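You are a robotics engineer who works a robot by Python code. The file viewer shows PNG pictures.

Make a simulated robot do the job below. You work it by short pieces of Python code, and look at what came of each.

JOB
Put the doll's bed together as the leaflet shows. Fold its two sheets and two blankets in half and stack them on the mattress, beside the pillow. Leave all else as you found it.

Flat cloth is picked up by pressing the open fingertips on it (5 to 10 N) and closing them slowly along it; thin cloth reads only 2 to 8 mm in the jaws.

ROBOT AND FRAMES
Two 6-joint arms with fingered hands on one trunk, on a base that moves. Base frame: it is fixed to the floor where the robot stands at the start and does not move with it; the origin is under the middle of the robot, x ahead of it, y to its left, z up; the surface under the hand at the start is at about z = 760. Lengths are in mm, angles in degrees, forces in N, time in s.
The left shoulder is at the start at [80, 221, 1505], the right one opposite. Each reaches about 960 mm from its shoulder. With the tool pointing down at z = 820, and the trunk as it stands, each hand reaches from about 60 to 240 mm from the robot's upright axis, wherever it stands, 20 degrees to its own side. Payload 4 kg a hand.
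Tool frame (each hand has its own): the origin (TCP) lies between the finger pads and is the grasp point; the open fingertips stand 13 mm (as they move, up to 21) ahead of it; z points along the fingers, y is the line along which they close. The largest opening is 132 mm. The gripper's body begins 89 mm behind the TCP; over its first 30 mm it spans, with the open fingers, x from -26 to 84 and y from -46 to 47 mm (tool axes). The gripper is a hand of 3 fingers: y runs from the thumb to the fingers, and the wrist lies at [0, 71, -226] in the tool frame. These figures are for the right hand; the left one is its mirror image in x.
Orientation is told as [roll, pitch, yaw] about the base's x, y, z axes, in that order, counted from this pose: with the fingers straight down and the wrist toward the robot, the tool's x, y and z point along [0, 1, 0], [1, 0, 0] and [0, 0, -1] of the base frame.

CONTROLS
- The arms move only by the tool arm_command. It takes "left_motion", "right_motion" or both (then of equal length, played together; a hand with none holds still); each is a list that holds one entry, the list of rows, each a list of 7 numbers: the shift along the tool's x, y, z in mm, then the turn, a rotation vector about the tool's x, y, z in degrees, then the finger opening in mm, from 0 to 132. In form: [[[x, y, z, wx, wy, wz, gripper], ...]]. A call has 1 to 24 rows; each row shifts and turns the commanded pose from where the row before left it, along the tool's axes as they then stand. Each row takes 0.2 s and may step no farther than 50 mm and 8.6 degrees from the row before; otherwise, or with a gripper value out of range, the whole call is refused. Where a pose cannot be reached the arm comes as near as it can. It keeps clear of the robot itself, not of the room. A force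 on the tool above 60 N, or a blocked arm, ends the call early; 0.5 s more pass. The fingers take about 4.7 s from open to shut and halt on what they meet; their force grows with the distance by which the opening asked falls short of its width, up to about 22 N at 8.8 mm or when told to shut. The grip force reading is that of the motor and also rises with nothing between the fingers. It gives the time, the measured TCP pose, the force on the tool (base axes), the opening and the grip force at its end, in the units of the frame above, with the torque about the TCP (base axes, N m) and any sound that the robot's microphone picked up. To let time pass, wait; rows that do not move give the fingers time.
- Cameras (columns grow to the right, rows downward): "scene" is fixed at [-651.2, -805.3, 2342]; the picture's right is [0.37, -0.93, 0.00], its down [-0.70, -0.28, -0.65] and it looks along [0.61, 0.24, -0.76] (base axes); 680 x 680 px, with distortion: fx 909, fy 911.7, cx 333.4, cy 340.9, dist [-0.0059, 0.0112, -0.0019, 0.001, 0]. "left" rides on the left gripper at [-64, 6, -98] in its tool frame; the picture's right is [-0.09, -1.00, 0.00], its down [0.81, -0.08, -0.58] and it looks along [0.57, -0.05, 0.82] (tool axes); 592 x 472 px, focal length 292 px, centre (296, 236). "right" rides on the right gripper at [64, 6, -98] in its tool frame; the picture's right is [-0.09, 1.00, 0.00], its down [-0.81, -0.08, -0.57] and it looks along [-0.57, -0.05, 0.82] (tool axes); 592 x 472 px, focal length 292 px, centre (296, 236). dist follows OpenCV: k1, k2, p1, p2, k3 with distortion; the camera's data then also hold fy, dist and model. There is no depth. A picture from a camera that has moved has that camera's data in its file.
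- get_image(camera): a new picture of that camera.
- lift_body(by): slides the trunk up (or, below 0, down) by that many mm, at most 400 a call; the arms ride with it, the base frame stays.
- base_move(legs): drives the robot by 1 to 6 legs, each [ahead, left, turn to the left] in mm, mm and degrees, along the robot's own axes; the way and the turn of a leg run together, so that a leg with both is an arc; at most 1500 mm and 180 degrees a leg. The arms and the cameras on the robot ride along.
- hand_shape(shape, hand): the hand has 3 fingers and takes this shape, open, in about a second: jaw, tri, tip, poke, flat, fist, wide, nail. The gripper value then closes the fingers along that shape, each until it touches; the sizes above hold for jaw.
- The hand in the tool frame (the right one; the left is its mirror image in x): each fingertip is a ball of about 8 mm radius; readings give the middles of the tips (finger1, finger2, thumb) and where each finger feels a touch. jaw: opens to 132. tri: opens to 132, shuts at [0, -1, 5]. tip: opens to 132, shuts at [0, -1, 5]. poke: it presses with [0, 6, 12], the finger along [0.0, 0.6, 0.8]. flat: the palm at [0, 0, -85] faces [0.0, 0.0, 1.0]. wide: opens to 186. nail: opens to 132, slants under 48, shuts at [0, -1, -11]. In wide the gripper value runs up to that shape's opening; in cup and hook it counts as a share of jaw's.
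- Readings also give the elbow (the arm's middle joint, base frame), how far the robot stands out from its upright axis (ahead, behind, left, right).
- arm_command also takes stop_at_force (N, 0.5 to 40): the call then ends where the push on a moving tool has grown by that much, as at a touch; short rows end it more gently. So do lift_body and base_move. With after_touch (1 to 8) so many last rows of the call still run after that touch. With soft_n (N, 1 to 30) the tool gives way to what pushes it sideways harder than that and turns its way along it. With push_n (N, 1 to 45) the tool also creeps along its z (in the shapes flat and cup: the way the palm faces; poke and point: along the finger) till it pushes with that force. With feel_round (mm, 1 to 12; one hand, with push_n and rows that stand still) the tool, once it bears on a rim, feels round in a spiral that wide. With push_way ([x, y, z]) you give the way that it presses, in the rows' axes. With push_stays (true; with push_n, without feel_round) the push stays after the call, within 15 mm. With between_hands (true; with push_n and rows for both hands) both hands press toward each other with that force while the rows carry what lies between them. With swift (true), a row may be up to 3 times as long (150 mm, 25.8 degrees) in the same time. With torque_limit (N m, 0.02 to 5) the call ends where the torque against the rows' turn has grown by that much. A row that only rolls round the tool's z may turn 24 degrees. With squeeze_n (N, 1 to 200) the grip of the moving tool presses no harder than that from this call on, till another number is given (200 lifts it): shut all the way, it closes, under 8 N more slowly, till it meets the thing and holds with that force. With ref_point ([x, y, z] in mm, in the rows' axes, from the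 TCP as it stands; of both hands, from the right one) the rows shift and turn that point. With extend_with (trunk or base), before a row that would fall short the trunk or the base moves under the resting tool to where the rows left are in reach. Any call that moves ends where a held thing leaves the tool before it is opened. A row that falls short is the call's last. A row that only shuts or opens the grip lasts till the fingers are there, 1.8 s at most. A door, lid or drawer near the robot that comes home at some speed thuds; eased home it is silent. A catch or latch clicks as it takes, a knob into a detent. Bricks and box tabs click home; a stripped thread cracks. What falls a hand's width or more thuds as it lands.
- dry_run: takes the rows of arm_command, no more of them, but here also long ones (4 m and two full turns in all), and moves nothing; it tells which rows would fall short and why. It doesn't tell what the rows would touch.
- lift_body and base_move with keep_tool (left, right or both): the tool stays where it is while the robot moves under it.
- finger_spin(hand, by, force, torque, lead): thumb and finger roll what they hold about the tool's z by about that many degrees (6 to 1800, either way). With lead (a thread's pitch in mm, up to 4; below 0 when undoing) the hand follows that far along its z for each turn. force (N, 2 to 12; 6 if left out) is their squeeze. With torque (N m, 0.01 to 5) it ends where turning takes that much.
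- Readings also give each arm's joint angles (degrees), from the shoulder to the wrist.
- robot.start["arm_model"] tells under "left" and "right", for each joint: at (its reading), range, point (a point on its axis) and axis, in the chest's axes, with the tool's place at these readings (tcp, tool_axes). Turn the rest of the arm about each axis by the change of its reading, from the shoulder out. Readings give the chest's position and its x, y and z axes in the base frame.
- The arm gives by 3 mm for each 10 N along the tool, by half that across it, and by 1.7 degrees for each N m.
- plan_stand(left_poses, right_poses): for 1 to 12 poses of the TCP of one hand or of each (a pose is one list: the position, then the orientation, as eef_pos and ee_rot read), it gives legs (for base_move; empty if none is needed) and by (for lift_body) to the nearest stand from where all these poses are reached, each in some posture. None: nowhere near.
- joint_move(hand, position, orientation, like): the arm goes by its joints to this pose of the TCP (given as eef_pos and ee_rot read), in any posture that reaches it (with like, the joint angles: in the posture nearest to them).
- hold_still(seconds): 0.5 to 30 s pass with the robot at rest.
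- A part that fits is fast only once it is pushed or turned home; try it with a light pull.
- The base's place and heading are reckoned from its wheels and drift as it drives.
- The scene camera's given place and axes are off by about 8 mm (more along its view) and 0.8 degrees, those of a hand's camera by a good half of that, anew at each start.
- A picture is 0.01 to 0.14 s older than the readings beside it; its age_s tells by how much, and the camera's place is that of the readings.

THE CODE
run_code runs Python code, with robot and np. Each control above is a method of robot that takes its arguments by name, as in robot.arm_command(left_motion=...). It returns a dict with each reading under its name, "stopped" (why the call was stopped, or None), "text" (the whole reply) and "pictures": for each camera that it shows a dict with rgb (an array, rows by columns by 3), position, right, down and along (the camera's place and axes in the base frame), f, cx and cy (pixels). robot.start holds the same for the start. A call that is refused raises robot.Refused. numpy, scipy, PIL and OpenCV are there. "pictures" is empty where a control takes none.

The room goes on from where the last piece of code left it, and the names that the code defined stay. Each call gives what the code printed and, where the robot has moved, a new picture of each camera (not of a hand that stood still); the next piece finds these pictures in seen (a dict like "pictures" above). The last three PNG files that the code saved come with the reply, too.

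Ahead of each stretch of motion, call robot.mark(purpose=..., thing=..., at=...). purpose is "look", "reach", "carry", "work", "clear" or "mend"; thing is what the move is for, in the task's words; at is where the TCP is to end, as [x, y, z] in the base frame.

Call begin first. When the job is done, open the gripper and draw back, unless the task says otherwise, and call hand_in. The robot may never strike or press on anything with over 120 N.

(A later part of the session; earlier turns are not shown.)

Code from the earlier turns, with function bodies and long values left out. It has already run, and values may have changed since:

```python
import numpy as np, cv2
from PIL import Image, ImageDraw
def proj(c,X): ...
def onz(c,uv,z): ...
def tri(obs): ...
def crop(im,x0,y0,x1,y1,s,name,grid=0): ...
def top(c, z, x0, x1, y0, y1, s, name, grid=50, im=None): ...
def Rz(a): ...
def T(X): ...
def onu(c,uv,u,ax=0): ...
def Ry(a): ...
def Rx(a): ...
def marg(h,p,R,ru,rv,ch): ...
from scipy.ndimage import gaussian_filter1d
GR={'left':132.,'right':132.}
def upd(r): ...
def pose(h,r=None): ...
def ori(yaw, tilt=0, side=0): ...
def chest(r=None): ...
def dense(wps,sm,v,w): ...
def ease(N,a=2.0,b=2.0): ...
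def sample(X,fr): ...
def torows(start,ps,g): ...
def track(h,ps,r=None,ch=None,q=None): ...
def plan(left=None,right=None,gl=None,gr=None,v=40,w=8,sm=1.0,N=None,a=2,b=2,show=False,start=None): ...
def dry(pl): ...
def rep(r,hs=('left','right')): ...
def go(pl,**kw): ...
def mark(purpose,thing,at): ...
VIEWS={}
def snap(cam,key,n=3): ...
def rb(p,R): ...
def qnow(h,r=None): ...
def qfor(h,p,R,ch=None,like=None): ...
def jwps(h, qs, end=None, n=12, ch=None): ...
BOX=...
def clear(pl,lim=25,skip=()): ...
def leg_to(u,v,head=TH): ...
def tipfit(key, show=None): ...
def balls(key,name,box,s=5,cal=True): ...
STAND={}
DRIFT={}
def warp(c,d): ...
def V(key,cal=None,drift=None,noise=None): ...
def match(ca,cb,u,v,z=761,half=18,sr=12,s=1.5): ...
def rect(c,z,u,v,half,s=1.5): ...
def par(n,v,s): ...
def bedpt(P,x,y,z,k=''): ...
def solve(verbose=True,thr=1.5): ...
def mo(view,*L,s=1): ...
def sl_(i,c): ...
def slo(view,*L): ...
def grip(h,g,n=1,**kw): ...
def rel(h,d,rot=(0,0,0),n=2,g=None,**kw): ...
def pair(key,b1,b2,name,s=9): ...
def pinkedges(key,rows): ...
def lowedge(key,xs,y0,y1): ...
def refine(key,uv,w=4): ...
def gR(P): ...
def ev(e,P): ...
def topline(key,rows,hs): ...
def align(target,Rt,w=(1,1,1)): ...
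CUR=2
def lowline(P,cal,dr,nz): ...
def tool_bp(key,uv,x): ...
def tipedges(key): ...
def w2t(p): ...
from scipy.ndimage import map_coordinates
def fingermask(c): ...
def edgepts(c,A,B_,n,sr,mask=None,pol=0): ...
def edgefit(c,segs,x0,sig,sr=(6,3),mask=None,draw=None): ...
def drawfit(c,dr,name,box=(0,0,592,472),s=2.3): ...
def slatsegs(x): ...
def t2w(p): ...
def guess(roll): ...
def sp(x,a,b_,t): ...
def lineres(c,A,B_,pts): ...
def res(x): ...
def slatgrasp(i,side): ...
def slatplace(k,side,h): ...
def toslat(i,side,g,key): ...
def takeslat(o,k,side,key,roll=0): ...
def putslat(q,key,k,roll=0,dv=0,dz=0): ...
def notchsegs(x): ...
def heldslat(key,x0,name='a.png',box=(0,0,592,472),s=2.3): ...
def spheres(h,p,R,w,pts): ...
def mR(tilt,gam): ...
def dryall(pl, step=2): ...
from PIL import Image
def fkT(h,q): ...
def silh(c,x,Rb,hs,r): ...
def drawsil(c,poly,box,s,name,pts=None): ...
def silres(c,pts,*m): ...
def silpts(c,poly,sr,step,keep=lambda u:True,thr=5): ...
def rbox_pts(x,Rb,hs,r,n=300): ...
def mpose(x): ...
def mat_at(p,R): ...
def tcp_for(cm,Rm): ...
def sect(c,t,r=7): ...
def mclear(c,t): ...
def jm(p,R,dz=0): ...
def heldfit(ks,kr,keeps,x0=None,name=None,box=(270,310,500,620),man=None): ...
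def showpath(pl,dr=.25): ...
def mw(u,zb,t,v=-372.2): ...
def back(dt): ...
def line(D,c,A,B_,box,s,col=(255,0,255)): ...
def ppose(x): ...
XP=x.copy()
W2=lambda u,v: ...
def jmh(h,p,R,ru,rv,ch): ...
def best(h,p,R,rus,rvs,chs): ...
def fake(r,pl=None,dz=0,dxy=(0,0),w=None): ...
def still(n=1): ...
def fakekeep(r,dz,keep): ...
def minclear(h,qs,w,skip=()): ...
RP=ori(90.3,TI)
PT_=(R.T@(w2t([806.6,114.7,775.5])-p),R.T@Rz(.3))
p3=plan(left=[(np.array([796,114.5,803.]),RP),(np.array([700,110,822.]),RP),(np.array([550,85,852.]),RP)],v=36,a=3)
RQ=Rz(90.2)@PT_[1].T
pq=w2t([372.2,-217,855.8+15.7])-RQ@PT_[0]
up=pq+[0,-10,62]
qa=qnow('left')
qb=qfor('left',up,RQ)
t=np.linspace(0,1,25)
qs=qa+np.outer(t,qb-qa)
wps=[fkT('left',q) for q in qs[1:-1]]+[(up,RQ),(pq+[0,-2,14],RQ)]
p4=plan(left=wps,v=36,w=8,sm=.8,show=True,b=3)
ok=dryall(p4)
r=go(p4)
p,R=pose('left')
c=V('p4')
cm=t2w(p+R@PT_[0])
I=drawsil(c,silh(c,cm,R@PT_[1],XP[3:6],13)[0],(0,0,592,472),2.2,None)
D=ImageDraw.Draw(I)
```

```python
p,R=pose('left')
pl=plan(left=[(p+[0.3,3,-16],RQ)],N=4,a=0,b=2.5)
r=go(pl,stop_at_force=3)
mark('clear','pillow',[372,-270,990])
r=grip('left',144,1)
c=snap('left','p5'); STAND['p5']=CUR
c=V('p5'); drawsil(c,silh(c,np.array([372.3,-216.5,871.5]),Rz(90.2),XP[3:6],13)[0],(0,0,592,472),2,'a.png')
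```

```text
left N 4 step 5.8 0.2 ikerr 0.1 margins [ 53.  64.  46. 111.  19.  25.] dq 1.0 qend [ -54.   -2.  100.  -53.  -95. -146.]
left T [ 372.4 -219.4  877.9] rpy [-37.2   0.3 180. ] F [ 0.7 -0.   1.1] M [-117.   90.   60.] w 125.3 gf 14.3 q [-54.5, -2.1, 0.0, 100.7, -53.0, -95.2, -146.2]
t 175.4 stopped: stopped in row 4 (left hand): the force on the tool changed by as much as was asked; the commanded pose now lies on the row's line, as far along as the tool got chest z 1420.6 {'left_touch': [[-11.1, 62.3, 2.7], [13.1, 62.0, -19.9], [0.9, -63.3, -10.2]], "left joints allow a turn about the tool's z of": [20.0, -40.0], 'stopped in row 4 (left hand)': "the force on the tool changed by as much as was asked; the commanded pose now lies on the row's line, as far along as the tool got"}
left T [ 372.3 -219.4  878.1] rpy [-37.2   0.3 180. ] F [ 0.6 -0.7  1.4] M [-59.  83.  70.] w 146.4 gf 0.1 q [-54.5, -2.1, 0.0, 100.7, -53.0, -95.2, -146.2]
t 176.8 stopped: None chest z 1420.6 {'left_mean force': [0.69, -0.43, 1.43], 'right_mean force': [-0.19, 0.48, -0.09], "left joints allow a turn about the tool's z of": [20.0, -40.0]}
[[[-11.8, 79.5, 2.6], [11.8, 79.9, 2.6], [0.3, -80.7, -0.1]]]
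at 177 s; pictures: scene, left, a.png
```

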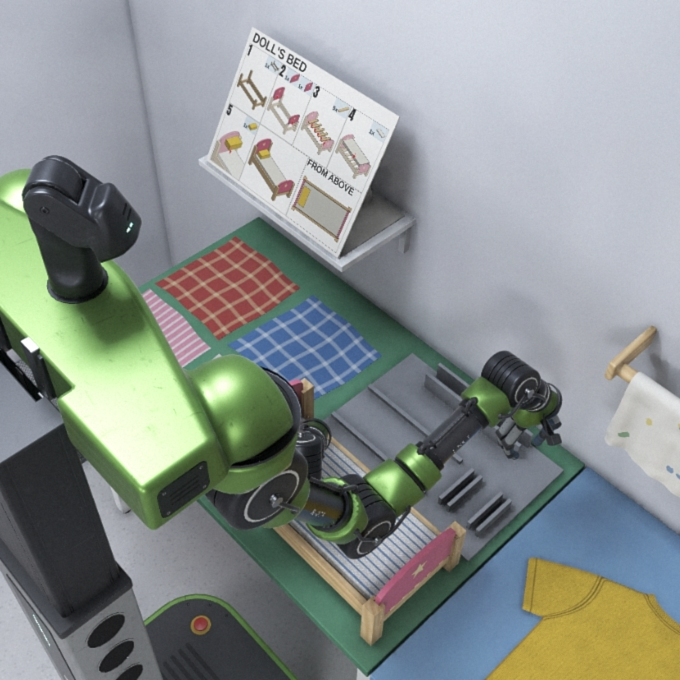

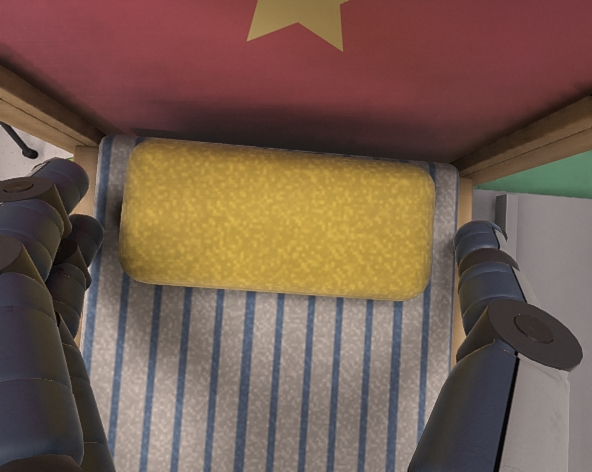

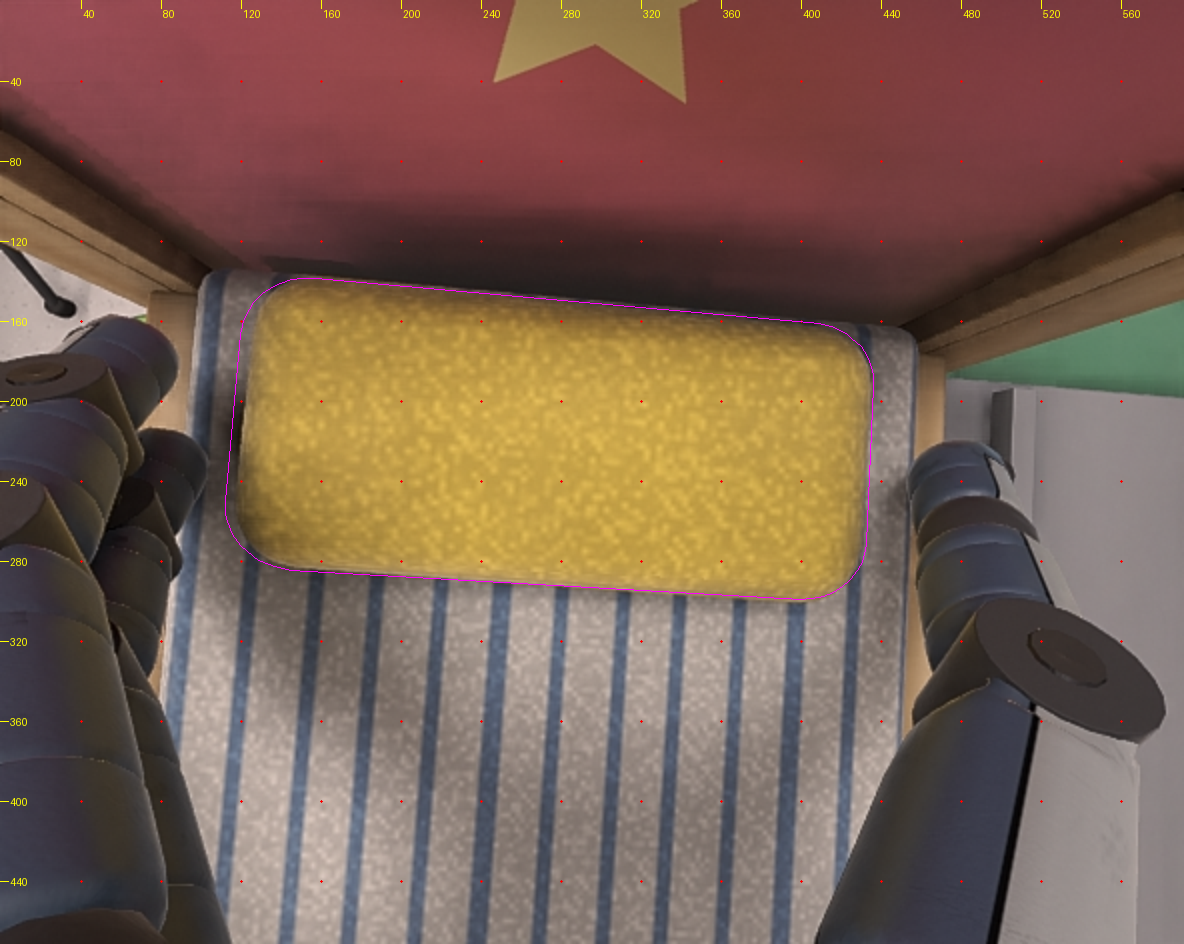

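```python
BOX['pillow']=([309,-246,856],[436,-188,888])
ks=['S0','S1','S14','sp4','p3','m4l']
ims=[top(V(k),761,200,800,-150,450,.8,None) for k in ks]
I=Image.new('RGB',(ims[0].width*3,ims[0].height*2))
for i,a in enumerate(ims): I.paste(a,((i%3)*a.width,(i//3)*a.height))
I.save('a.png')
print([(k,VIEWS[k]['name'],STAND.get(k),VIEWS[k]['pose'][0].round().tolist()) for k in VIEWS if VIEWS[k]['name']=='left'])
```

```text
[('L0', 'left', 0, [344.0, 398.0, 802.0]), ('L1', 'left', 0, [252.0, 399.0, 1000.0]), ('L2', 'left', 1, [469.0, -18.0, 1001.0]), ('L5', 'left', 1, [469.0, -16.0, 1000.0]), ('L6', 'left', 1, [469.0, -16.0, 1000.0]), ('L7', 'left', 1, [469.0, -16.0, 1000.0]), ('L8', 'left', 1, [469.0, -16.0, 1000.0]), ('L9', 'left', 1, [469.0, -16.0, 1000.0]), ('L10', 'left', 1, [469.0, -16.0, 1000.0]), ('L11', 'left', 1, [468.0, -16.0, 1000.0]), ('L14', 'left', 2, [401.0, -17.0, 1000.0]), ('L15', 'left', 2, [399.0, -17.0, 1000.0]), ('L16', 'left', None, [399.0, -17.0, 1000.0]), ('L17', 'left', None, [399.0, -17.0, 1000.0]), ('m4l', 'left', 2, [399.0, -16.0, 953.0]), ('p1', 'left', 2, [680.0, 113.0, 824.0]), ('p2', 'left', 2, [804.0, 115.0, 782.0]), ('p3', 'left', 2, [551.0, 84.0, 986.0]), ('p4', 'left', 2, [371.0, -223.0, 893.0]), ('p5', 'left', 2, [372.0, -219.0, 878.0])]
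at 177 s; pictures: a.png
```

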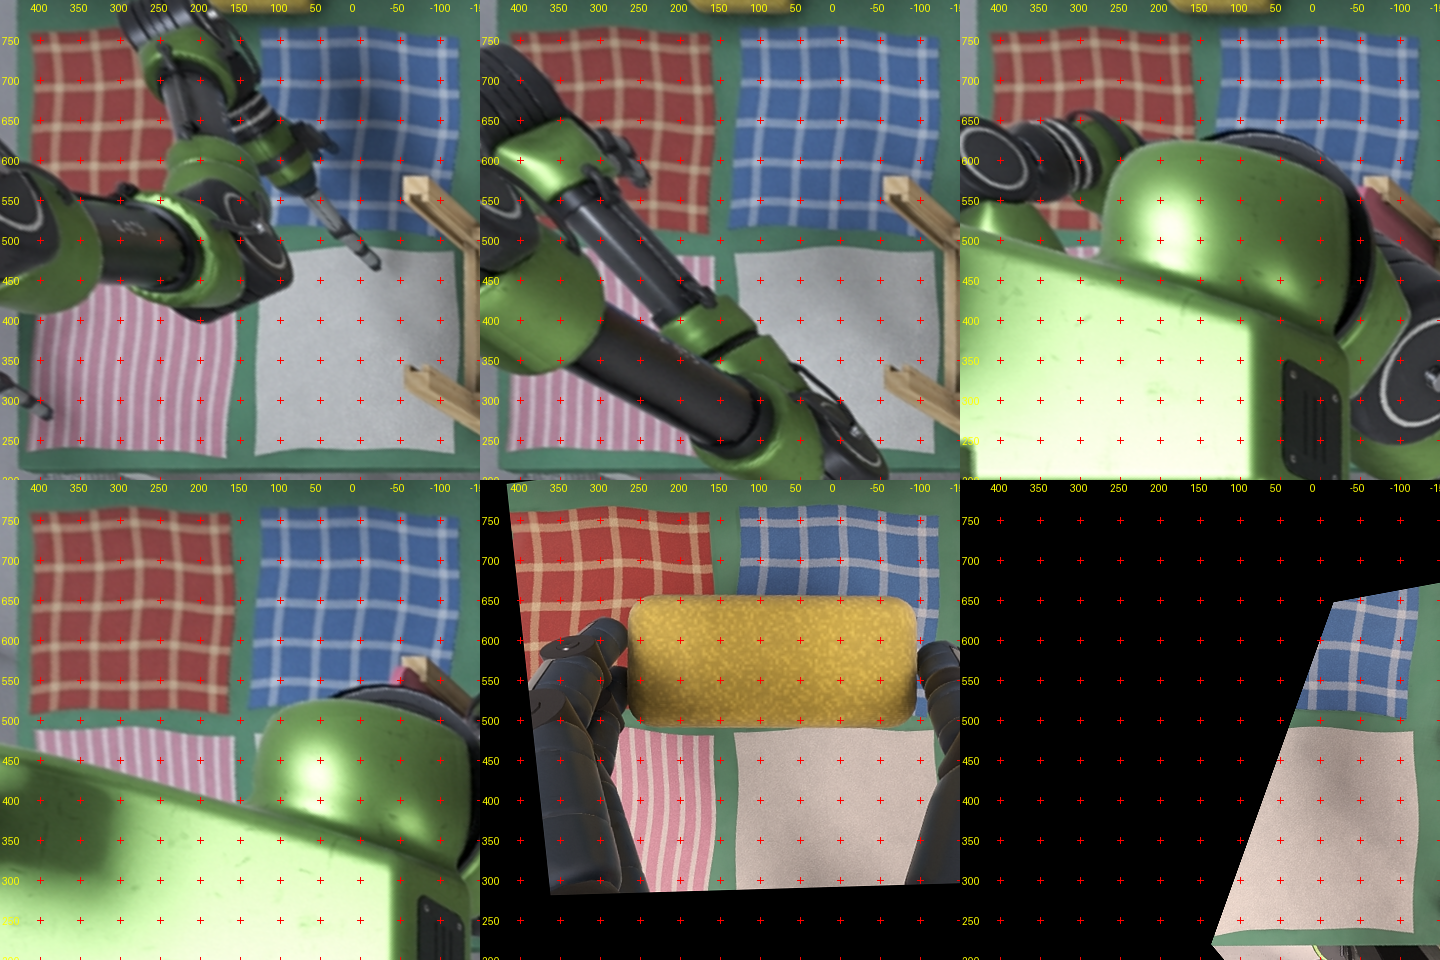

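```python
def edge_along(c,p0,p1,z=761.5,wd=4):
    # strongest green / not green change between p0 and p1 on the table
    p0=np.array(p0,float); p1=np.array(p1,float); L=np.linalg.norm(p1-p0); d=(p1-p0)/L; nn=np.array([-d[1],d[0]]); s=np.arange(0,L,.25); pr=[]
    for o in np.linspace(-wd,wd,5):
        X=p0+np.outer(s,d)+o*nn; uv=proj(c,np.c_[X,np.full(len(s),z)])
        pr.append([map_coordinates(c['rgb'][...,k],uv[:,::-1].T,order=1) for k in range(3)])
    pr=np.mean(pr,0); g=np.linalg.norm(gaussian_filter1d(pr,4,axis=1,order=1,mode='nearest'),axis=0); i=g.argmax(); return p0+s[i]*d
def E(k,a,b,ax): return round(float(edge_along(V(k),a,b)[ax]),1)
print('white far',[(v,E('p3',(474,v),(500,v),0),E('S0',(474,v),(500,v),0)) for v in (-105,-80,-40,50,95,120)])
print('white near',[(v,E('S0',(226,v),(255,v),0),E('m4l',(226,v),(255,v),0)) for v in (-105,-80,-40,50,95,120)])
print('white sides',[(u,E('S0',(u,118),(u,145),1),E('p3',(u,118),(u,145),1),E('m4l',(u,-105),(u,-135),1)) for u in (245,300,362,420,475)])
print('pink far',[(v,E('sp4',(470,v),(500,v),0)) for v in (170,195,240,330,372,395)])
print('pink near',[(v,E('S0',(223,v),(255,v),0)) for v in (175,195,240,330,372,395)])
print('pink sides',[(u,E('S0',(u,145),(u,172),1),E('S0',(u,400),(u,422),1)) for u in (245,300,362,420)])
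print('blue',[(v,E('S1',(500,v),(526,v),0),E('S1',(750,v),(776,v),0)) for v in (-85,-40,0,50,92,115)],[(u,E('S1',(u,-105),(u,-135),1),E('S1',(u,115),(u,146),1)) for u in (600,650,710,745)])
print('red',[(v,E('sp4',(498,v),(526,v),0),E('sp4',(750,v),(776,v),0)) for v in (172,197,245,330,372,395)],[(u,E('sp4',(u,145),(u,170),1),E('sp4',(u,395),(u,420),1)) for u in (525,570,620,665,715)])
a=top(V('S0'),761,200,800,-150,450,1.9,'a.png')
```

```text
white far [(-105, 487.0, 485.0), (-80, 486.0, 484.8), (-40, 489.2, 488.0), (50, 489.8, 488.2), (95, 485.5, 491.0), (120, 484.5, 481.2)]
white near [(-105, 234.2, 235.2), (-80, 237.2, 238.2), (-40, 239.2, 240.2), (50, 239.2, 239.0), (95, 236.5, 237.2), (120, 232.2, 232.8)]
white sides [(245, 130.0, 118.0, -116.2), (300, 129.2, 129.8, -117.2), (362, 129.0, 129.8, -123.0), (420, 125.8, 126.8, -120.5), (475, 123.2, 131.2, -116.2)]
pink far [(170, 479.2), (195, 480.2), (240, 486.2), (330, 489.0), (372, 487.0), (395, 487.2)]
pink near [(175, 228.0), (195, 231.5), (240, 236.5), (330, 239.5), (372, 240.8), (395, 238.2)]
pink sides [(245, 167.0, 412.2), (300, 162.5, 414.8), (362, 154.5, 407.8), (420, 163.2, 401.2)]
blue [(-85, 505.0, 754.5), (-40, 511.8, 761.8), (0, 511.8, 752.2), (50, 516.8, 766.0), (92, 518.2, 764.5), (115, 517.0, 751.5)] [(600, -118.2, 133.2), (650, -110.2, 129.5), (710, -108.8, 122.2), (745, -108.5, 123.5)]
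red [(172, 507.5, 758.5), (197, 510.5, 757.8), (245, 513.0, 762.0), (330, 513.8, 762.5), (372, 512.0, 759.5), (395, 508.0, 759.0)] [(525, 163.2, 411.2), (570, 161.5, 410.2), (620, 156.0, 410.0), (665, 155.5, 406.8), (715, 159.5, 406.2)]
at 177 s; pictures: a.png
```

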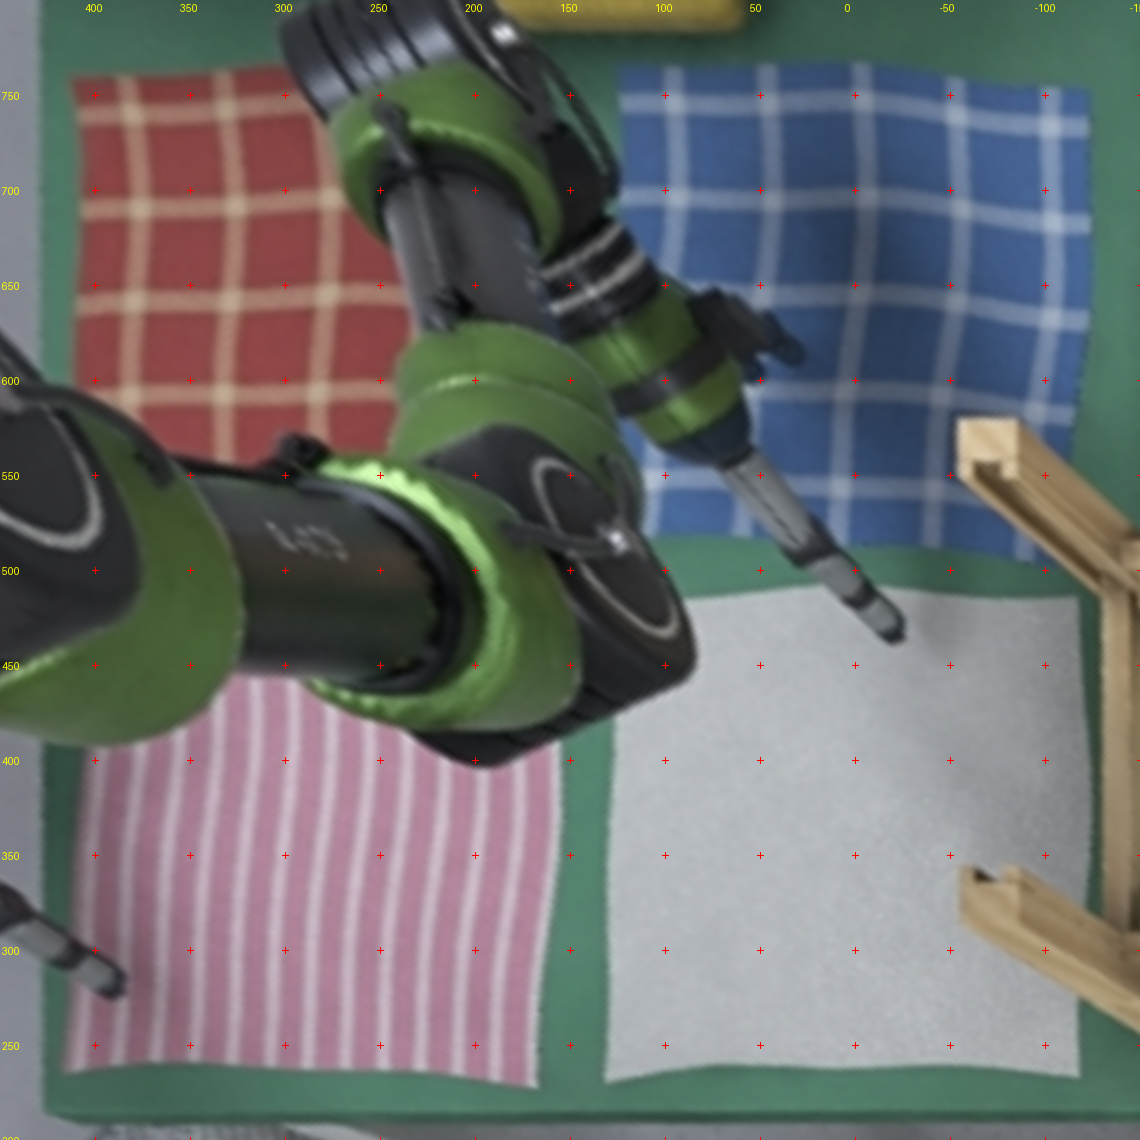

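```python
print('foot p4',onz(V('p4'),(36,153),8).round(),'p5',onz(V('p5'),(30,153),8).round(),'m4l',onz(V('m4l'),(69,140),8).round())
ks=['m4','m4l','L0','L1','L15','sp4']
ims=[top(V(k),0,-1000,500,-900,900,.27,None,grid=200) for k in ks]
I=Image.new('RGB',(ims[0].width*3,ims[0].height*2))
for i,a in enumerate(ims): I.paste(a,((i%3)*a.width,(i//3)*a.height))
I.save('a.png')
crop(V('S0')['rgb'],0,340,400,680,3,'b.png',20)
```

```text
foot p4 [[-433.   14.    8.]] p5 [[-438.   19.    8.]] m4l [[-429.   14.    8.]]
at 177 s; pictures: a.png, b.png
```

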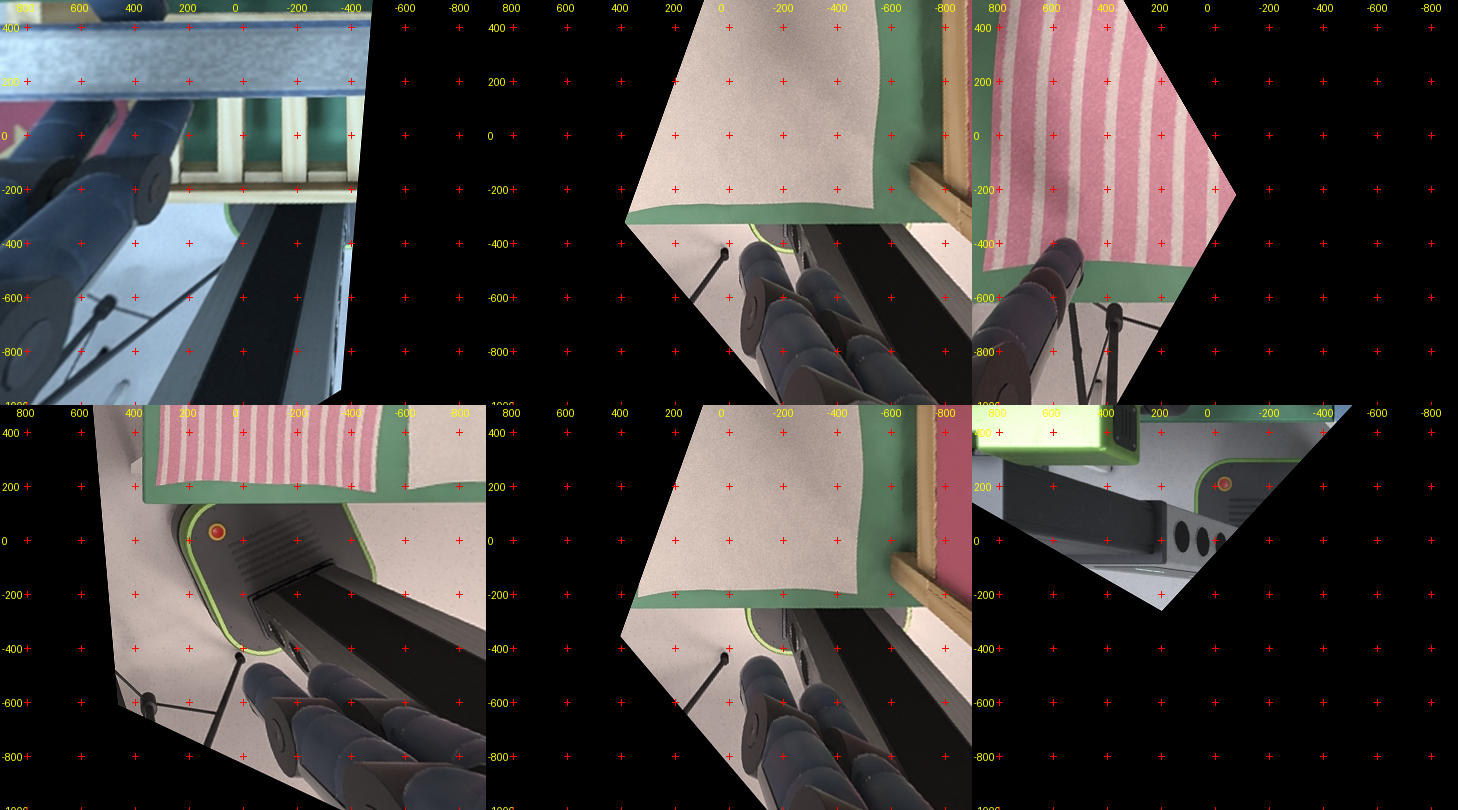

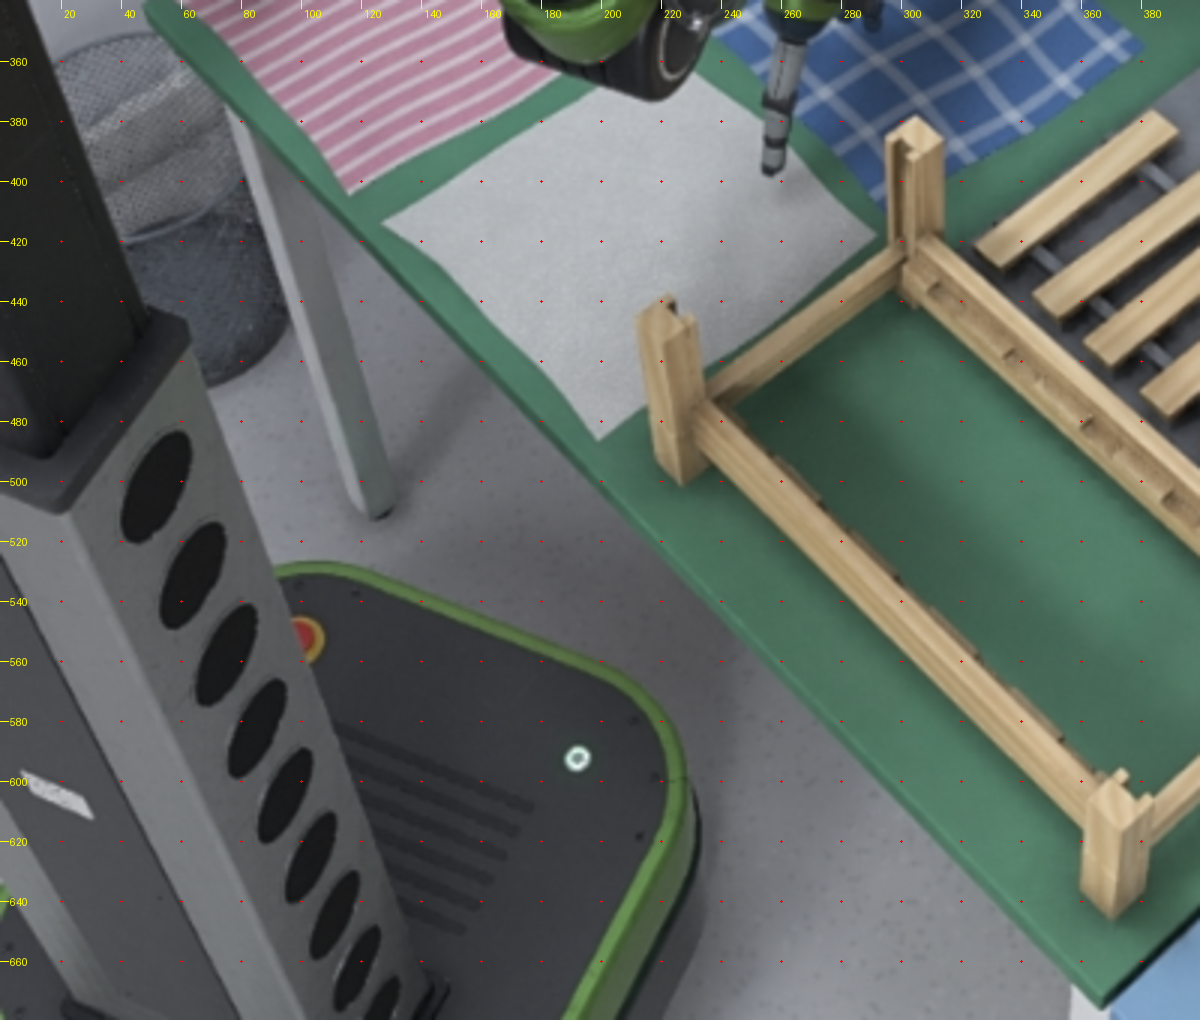

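```python
a=crop(V('m4')['rgb'],380,100,592,360,3.4,None,20); b=crop(V('L1')['rgb'],0,0,592,472,1.5,None,40)
I=Image.new('RGB',(a.width+b.width,max(a.height,b.height))); I.paste(a,(0,0)); I.paste(b,(a.width,0)); I.save('a.png')
a=crop(V('L0')['rgb'],0,0,592,472,1.3,None,40); b=crop(V('m5')['rgb'],0,0,592,472,1.3,None,40)
I=Image.new('RGB',(a.width+b.width,max(a.height,b.height))); I.paste(a,(0,0)); I.paste(b,(a.width,0)); I.save('b.png')
vis=[k for k in VIEWS if VIEWS[k]['name']!='scene' and (np.abs(proj(V(k),[-200,500,100])[0]-[296,236])<[290,230]).all()]; print([(k,proj(V(k),[-200,500,100])[0].round().tolist()) for k in vis])
```

```text
[('L0', [427.0, 201.0]), ('R1', [154.0, 272.0]), ('R2', [117.0, 339.0]), ('R3', [75.0, 378.0]), ('R4', [54.0, 393.0]), ('R5', [160.0, 311.0]), ('R6', [158.0, 313.0]), ('R7', [151.0, 321.0]), ('R12', [64.0, 401.0]), ('R13', [51.0, 413.0]), ('R14', [39.0, 338.0]), ('R15', [27.0, 348.0]), ('R18', [69.0, 328.0]), ('R19', [59.0, 341.0]), ('R25', [110.0, 304.0]), ('R26', [64.0, 259.0]), ('R27', [60.0, 263.0]), ('R28', [62.0, 264.0]), ('R29', [123.0, 305.0]), ('R30', [85.0, 259.0]), ('R31', [81.0, 264.0]), ('R32', [143.0, 307.0]), ('R33', [103.0, 258.0]), ('R34', [101.0, 260.0]), ('R35', [100.0, 261.0]), ('R36', [159.0, 296.0]), ('R37', [173.0, 231.0]), ('R38', [173.0, 235.0]), ('R39', [173.0, 235.0]), ('R40', [171.0, 234.0]), ('m1', [535.0, 248.0]), ('m2', [541.0, 259.0]), ('m3', [541.0, 259.0]), ('m4', [397.0, 227.0]), ('m5', [292.0, 238.0]), ('m6', [191.0, 280.0]), ('m7', [191.0, 279.0]), ('m8', [271.0, 249.0]), ('p3', [132.0, 465.0])]
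at 177 s; pictures: a.png, b.png
```

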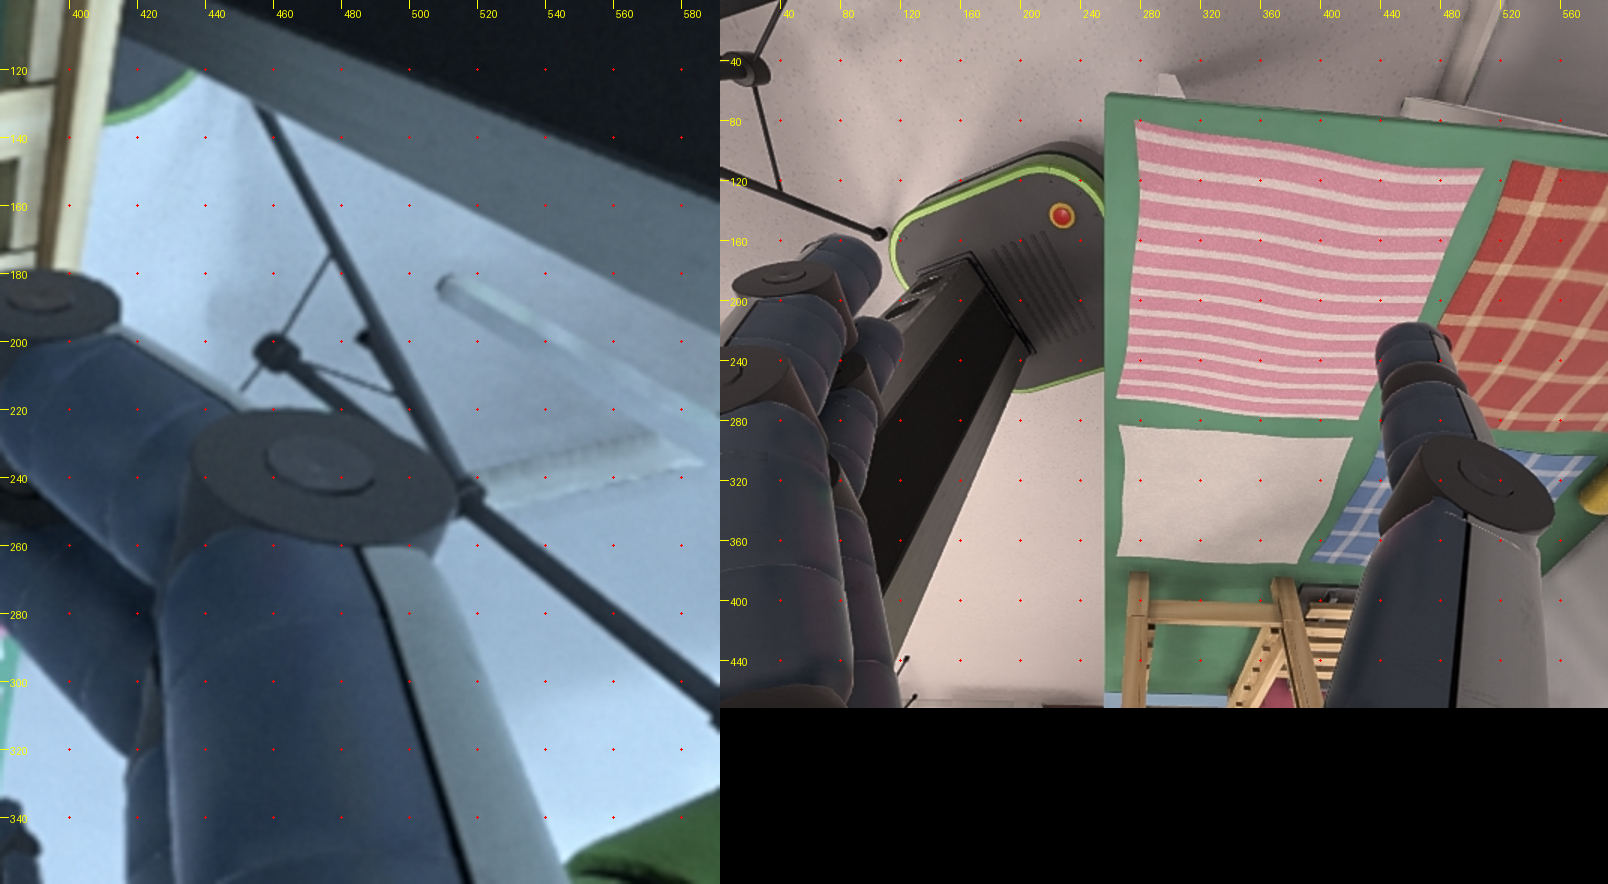

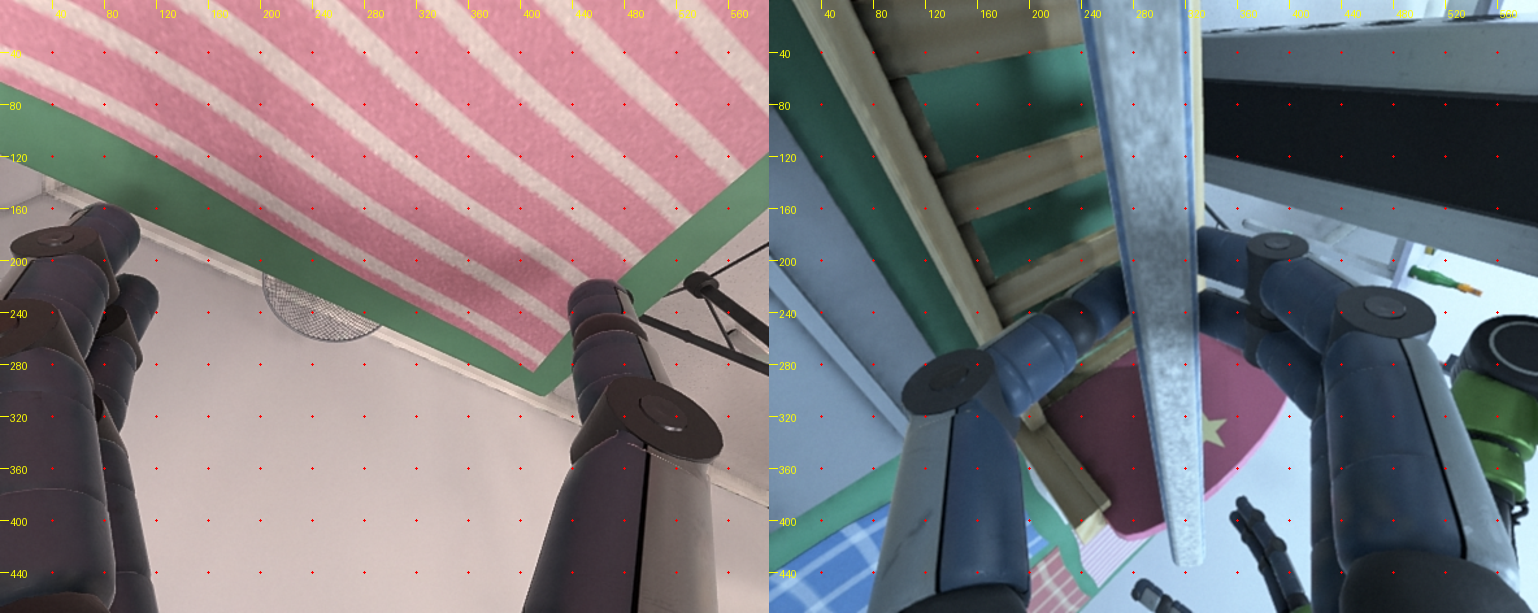

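```python
hub,e=tri([(V('m4'),(461,203)),(V('L1'),(19,46)),(V('L0'),(539,220))]); print(hub.round(),e)
f1=np.array([-432,14,0.]); f2=onz(V('m4'),(486.5,199),8)[0]; print(f2.round())
for a in (120,240): print((Rz(a)@(f1-hub)+hub).round())
print('collar',onu(V('m4'),(517,245),hub[0])[0].round())
print('leg',onz(V('S0'),(125,511),0).round())
I=Image.new('RGB',(1500,800))
for i,k in enumerate(['R1','R5','R25','R36','R37','R40']):
    I.paste(crop(V(k)['rgb'],0,100,296,400,1.33,None,40),((i%3)*500,(i//3)*400))
I.save('a.png')
```

```text
[-470.  367.  178.] [[-0.1, 0.2], [-1.4, -0.0], [-0.5, -0.8]]
[-792.  509.    8.]
[-184.  576.    0.]
[-795.  510.    0.]
collar [-470.  358.  514.]
leg [[259. 389.   0.]]
at 177 s; pictures: a.png
```

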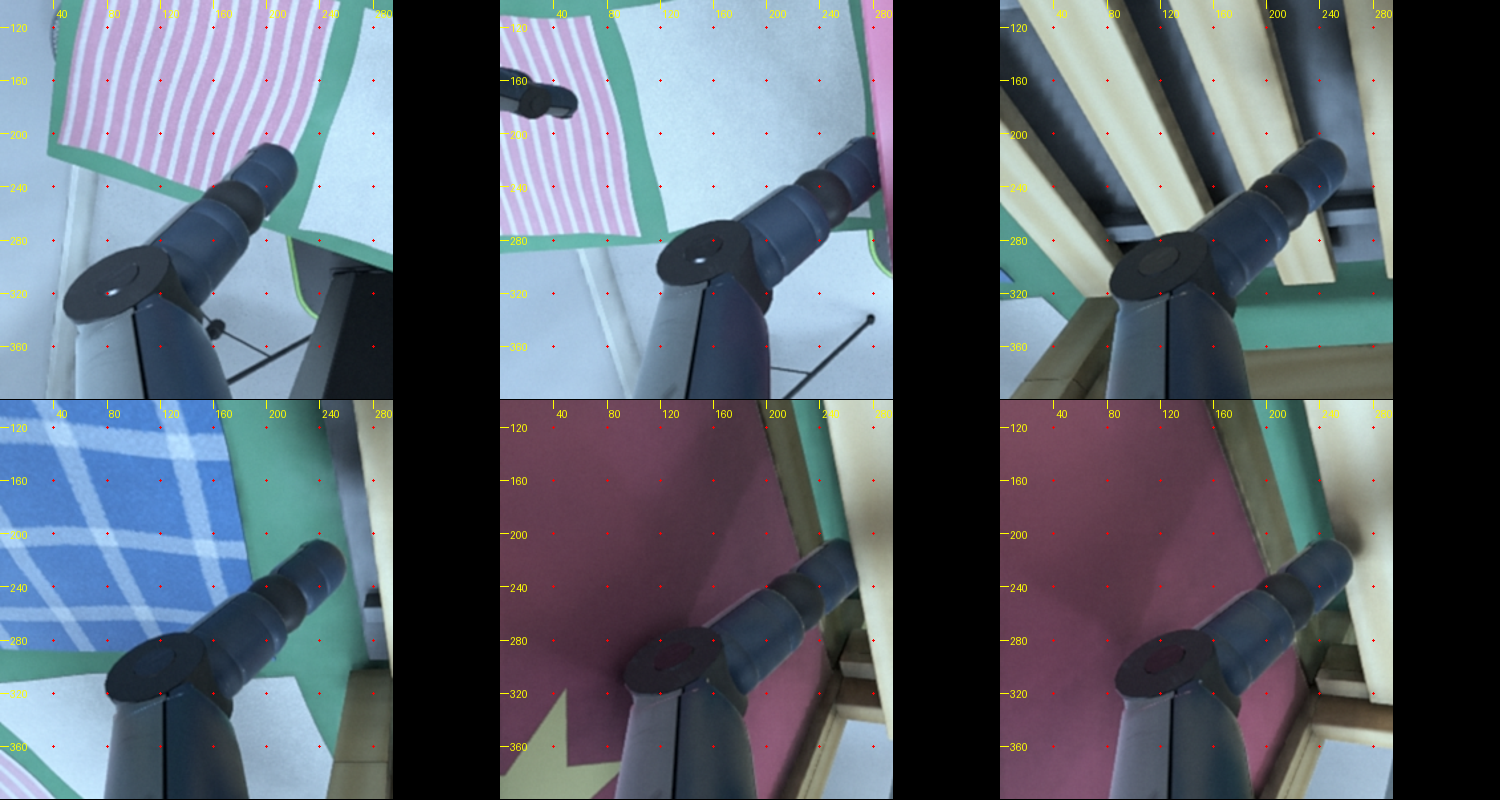

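```python
print([onz(V('L1'),uv,8)[0].round() for uv in [(125,438),(129,464)]])
# which stored views show the floor right of and behind the bed stand?
for X in ([-300,-650,0],[0,-700,0]):
    print([(k,proj(V(k),X)[0].round().tolist()) for k in VIEWS if (np.abs(proj(V(k),X)[0]-[296,236])<[290,230]).all()][:14])
a=crop(V('L1')['rgb'],90,380,270,472,5,None,20); b=crop(V('L15')['rgb'],0,150,300,472,2,None,40)
I=Image.new('RGB',(a.width+b.width,max(a.height,b.height))); I.paste(a,(0,0)); I.paste(b,(a.width,0)); I.save('a.png')
```

```text
[array([ -987., -2561.,     8.]), array([-1099., -3179.,     8.])]
[('R1', [398.0, 361.0]), ('L1', [170.0, 283.0]), ('R2', [378.0, 331.0]), ('L2', [189.0, 262.0]), ('R3', [343.0, 368.0]), ('R4', [343.0, 383.0]), ('R5', [425.0, 306.0]), ('L5', [189.0, 262.0]), ('L6', [189.0, 262.0]), ('R6', [426.0, 308.0]), ('L7', [189.0, 262.0]), ('R7', [420.0, 306.0]), ('L8', [189.0, 262.0]), ('L9', [189.0, 262.0])]
[('R0', [98.0, 214.0]), ('R1', [437.0, 311.0]), ('L1', [229.0, 293.0]), ('R2', [389.0, 269.0]), ('L2', [250.0, 253.0]), ('R3', [352.0, 307.0]), ('R4', [353.0, 319.0]), ('R5', [440.0, 241.0]), ('L5', [250.0, 253.0]), ('L6', [250.0, 253.0]), ('R6', [441.0, 242.0]), ('L7', [250.0, 253.0]), ('R7', [433.0, 240.0]), ('L8', [250.0, 253.0])]
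at 177 s; pictures: a.png
```

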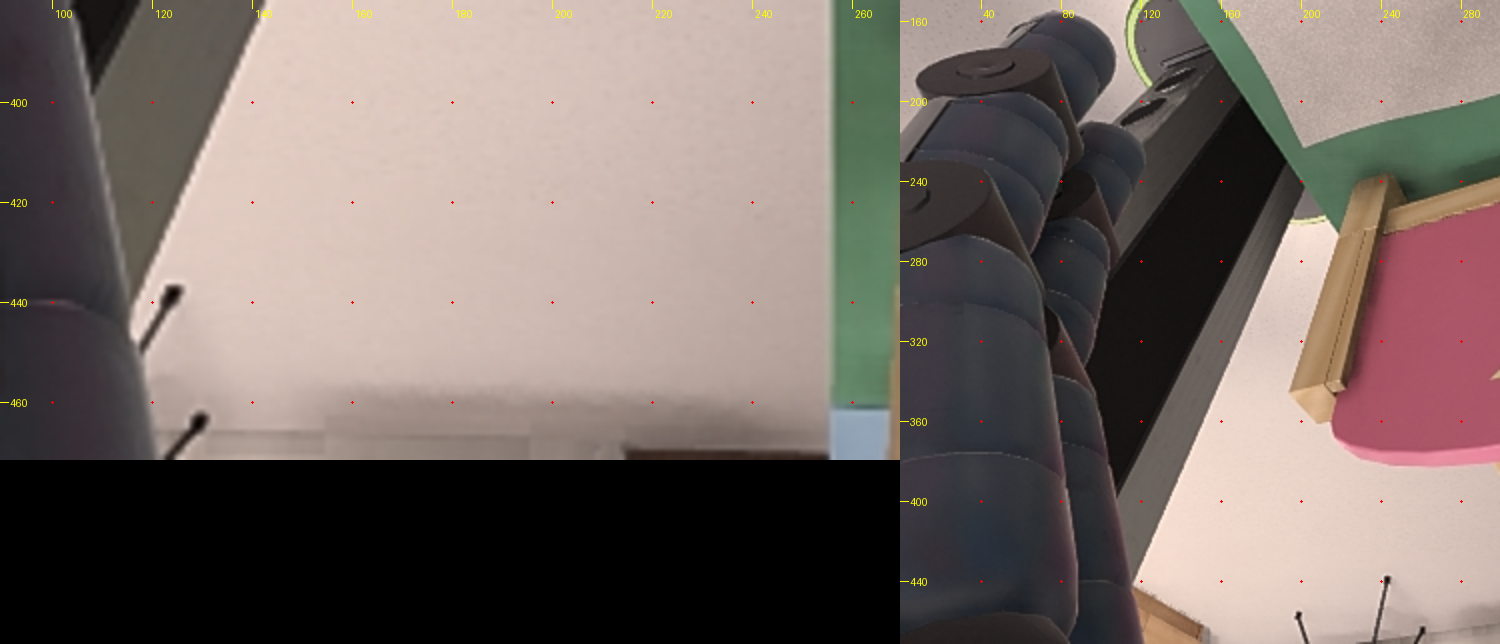

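```python
RC=ori(180)
pl_,Rl=pose('left'); pr,Rr=pose('right')
W=dict(left=[(pl_+[0,-10,45],Rl),(np.array([385,-228,985.]),Rx(-14)@Rl),(np.array([418.5,-196,1030.]),RC)],right=[(np.array([590,-490,995.]),ori(165)),(np.array([418.5,-350,1030.]),RC)])
pA=plan(**W,gl=[144]*4+[132]*8,gr=56,v=38,w=8,N=12); clear(pA,50); ok=dryall(pA)
if ok:
    r=go(pA)
    r=upd(robot.hand_shape(shape='jaw',hand='left')); GR['left']=132
    snap('left','q0l'); snap('right','q0r'); STAND['q0l']=STAND['q0r']=CUR
    print(leg_to(-55,11,head=-24.7+0.2), r['robot x, y, heading'], T([*r['robot x, y, heading'][:2],0]))
```

```text
left N 12 step 21.4 4.7 ikerr 0.1 margins [ 53.  64.  11. 111.  15.  12.] dq 6.0 qend [ -28.   -2.  136.  -18.  -97. -160.]
right N 12 step 34.3 2.3 ikerr 0.1 margins [ 78.  65.  12. 146.  18.   7.] dq 7.0 qend [ -29.   -1.  135.  -18.  -97. -159.]
left clearance {'postHN': (19, 'finger', 0), 'postHF': (28, 'finger', 0), 'railN': (27, 'finger', 0), 'railF': (35, 'finger', 0), 'mattress': (8, 'finger', 0), 'hboard': (25, 'finger', 0), 'pillow': (7, 'finger', 0)}
right clearance {}
arm to arm (24, 'wrist', 'forearm', 2)
['every row is in reach']
left T [ 418.5 -195.7 1029.7] rpy [ -0.3  -0.2 180. ] F [ 0.3 -1.2 -0.1] M [172.  56.  30.] w 131.8 gf 0.1 q [-28.3, -1.7, 0.0, 136.0, -18.0, -97.6, -160.2]
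right T [ 418.7 -349.7 1029.6] rpy [  -0.1    0.2 -179.9] F [-0.4  0.1 -0.5] M [ 15. -81. -10.] w 55.4 gf 0.0 q [-29.4, -1.6, 0.0, 135.7, -18.5, -97.2, -159.2]
t 179.8 stopped: None chest z 1420.6 {"left joints allow a turn about the tool's z of": [10.0, -40.0], "right joints allow a turn about the tool's z of": [40.0, -10.0]}
[-56.8, 282.9, 0.2] [-111.7, -248.2, -24.7] [   0.6 -272.2    0. ]
at 181 s; pictures: scene, right, left
```

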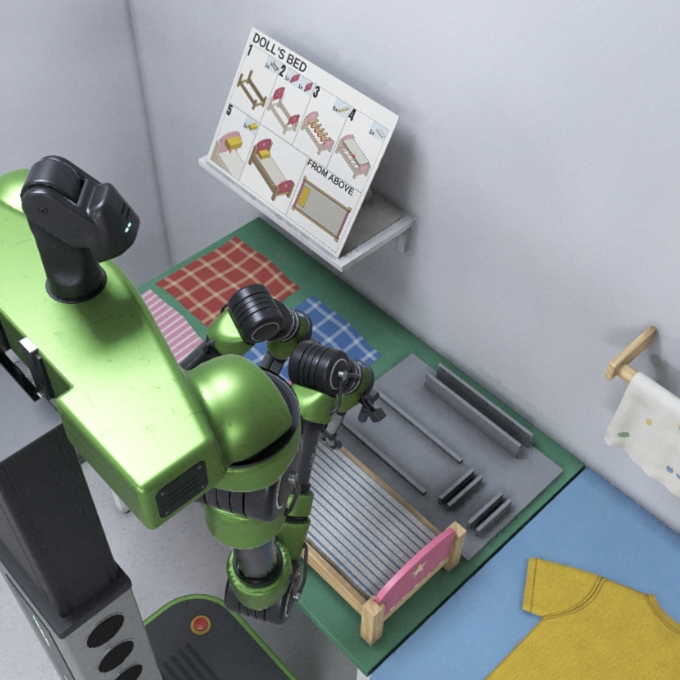

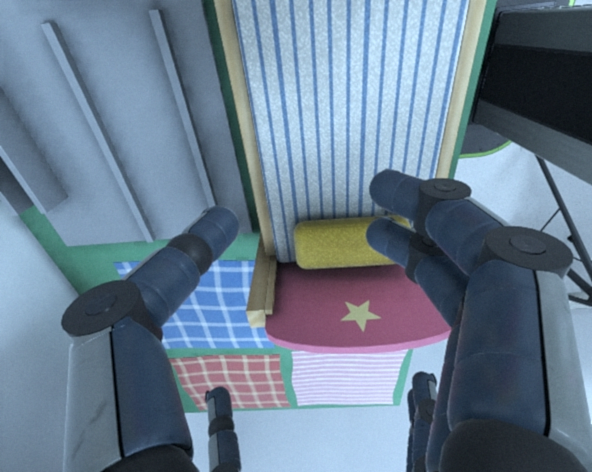

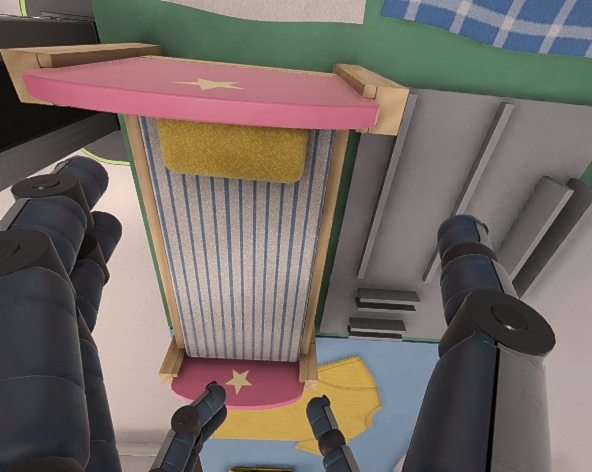

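```python
mark('reach','white sheet',[362,88,772])
leg=leg_to(-55,11,head=-24.7); print(leg)
r=upd(robot.base_move(legs=[leg])); rep(r); print(r['robot x, y, heading'],T([*r['robot x, y, heading'][:2],0]))
CUR=3; DRIFT[3]=DRIFT[2].copy()
snap('left','q1l'); snap('right','q1r'); snap('scene','sq1'); STAND['q1l']=STAND['q1r']=CUR
ks=['q1l','q1r','sp4']
ims=[top(V(k),761,200,800,-250,450,.75,None) for k in ks]
I=Image.new('RGB',(ims[0].width*3,ims[0].height))
for i,a in enumerate(ims): I.paste(a,(i*a.width,0))
I.save('a.png')
```

```text
[-57.3, 282.8, 0.0]
left T [ 359.8   91.4 1029.7] rpy [  -0.5   -0.2 -179.9] F [ 1.2 -0.4 -0.2] M [ 71. 208.   0.] w 131.8 gf 0.1 q [-28.3, -1.7, 0.0, 136.0, -18.1, -97.6, -160.2]
right T [ 360.4  -62.5 1029.5] rpy [  -0.3    0.1 -179.6] F [-0.2  0.5 -0.1] M [-101.  -68.  -30.] w 55.4 gf 0.1 q [-29.4, -1.6, 0.0, 135.7, -18.4, -97.3, -159.3]
t 182.9 stopped: None chest z 1420.6 {}
[-47.6, 30.4, -24.0] [-55.9   8.1   0. ]
at 183 s; pictures: scene, right, left, a.png
```

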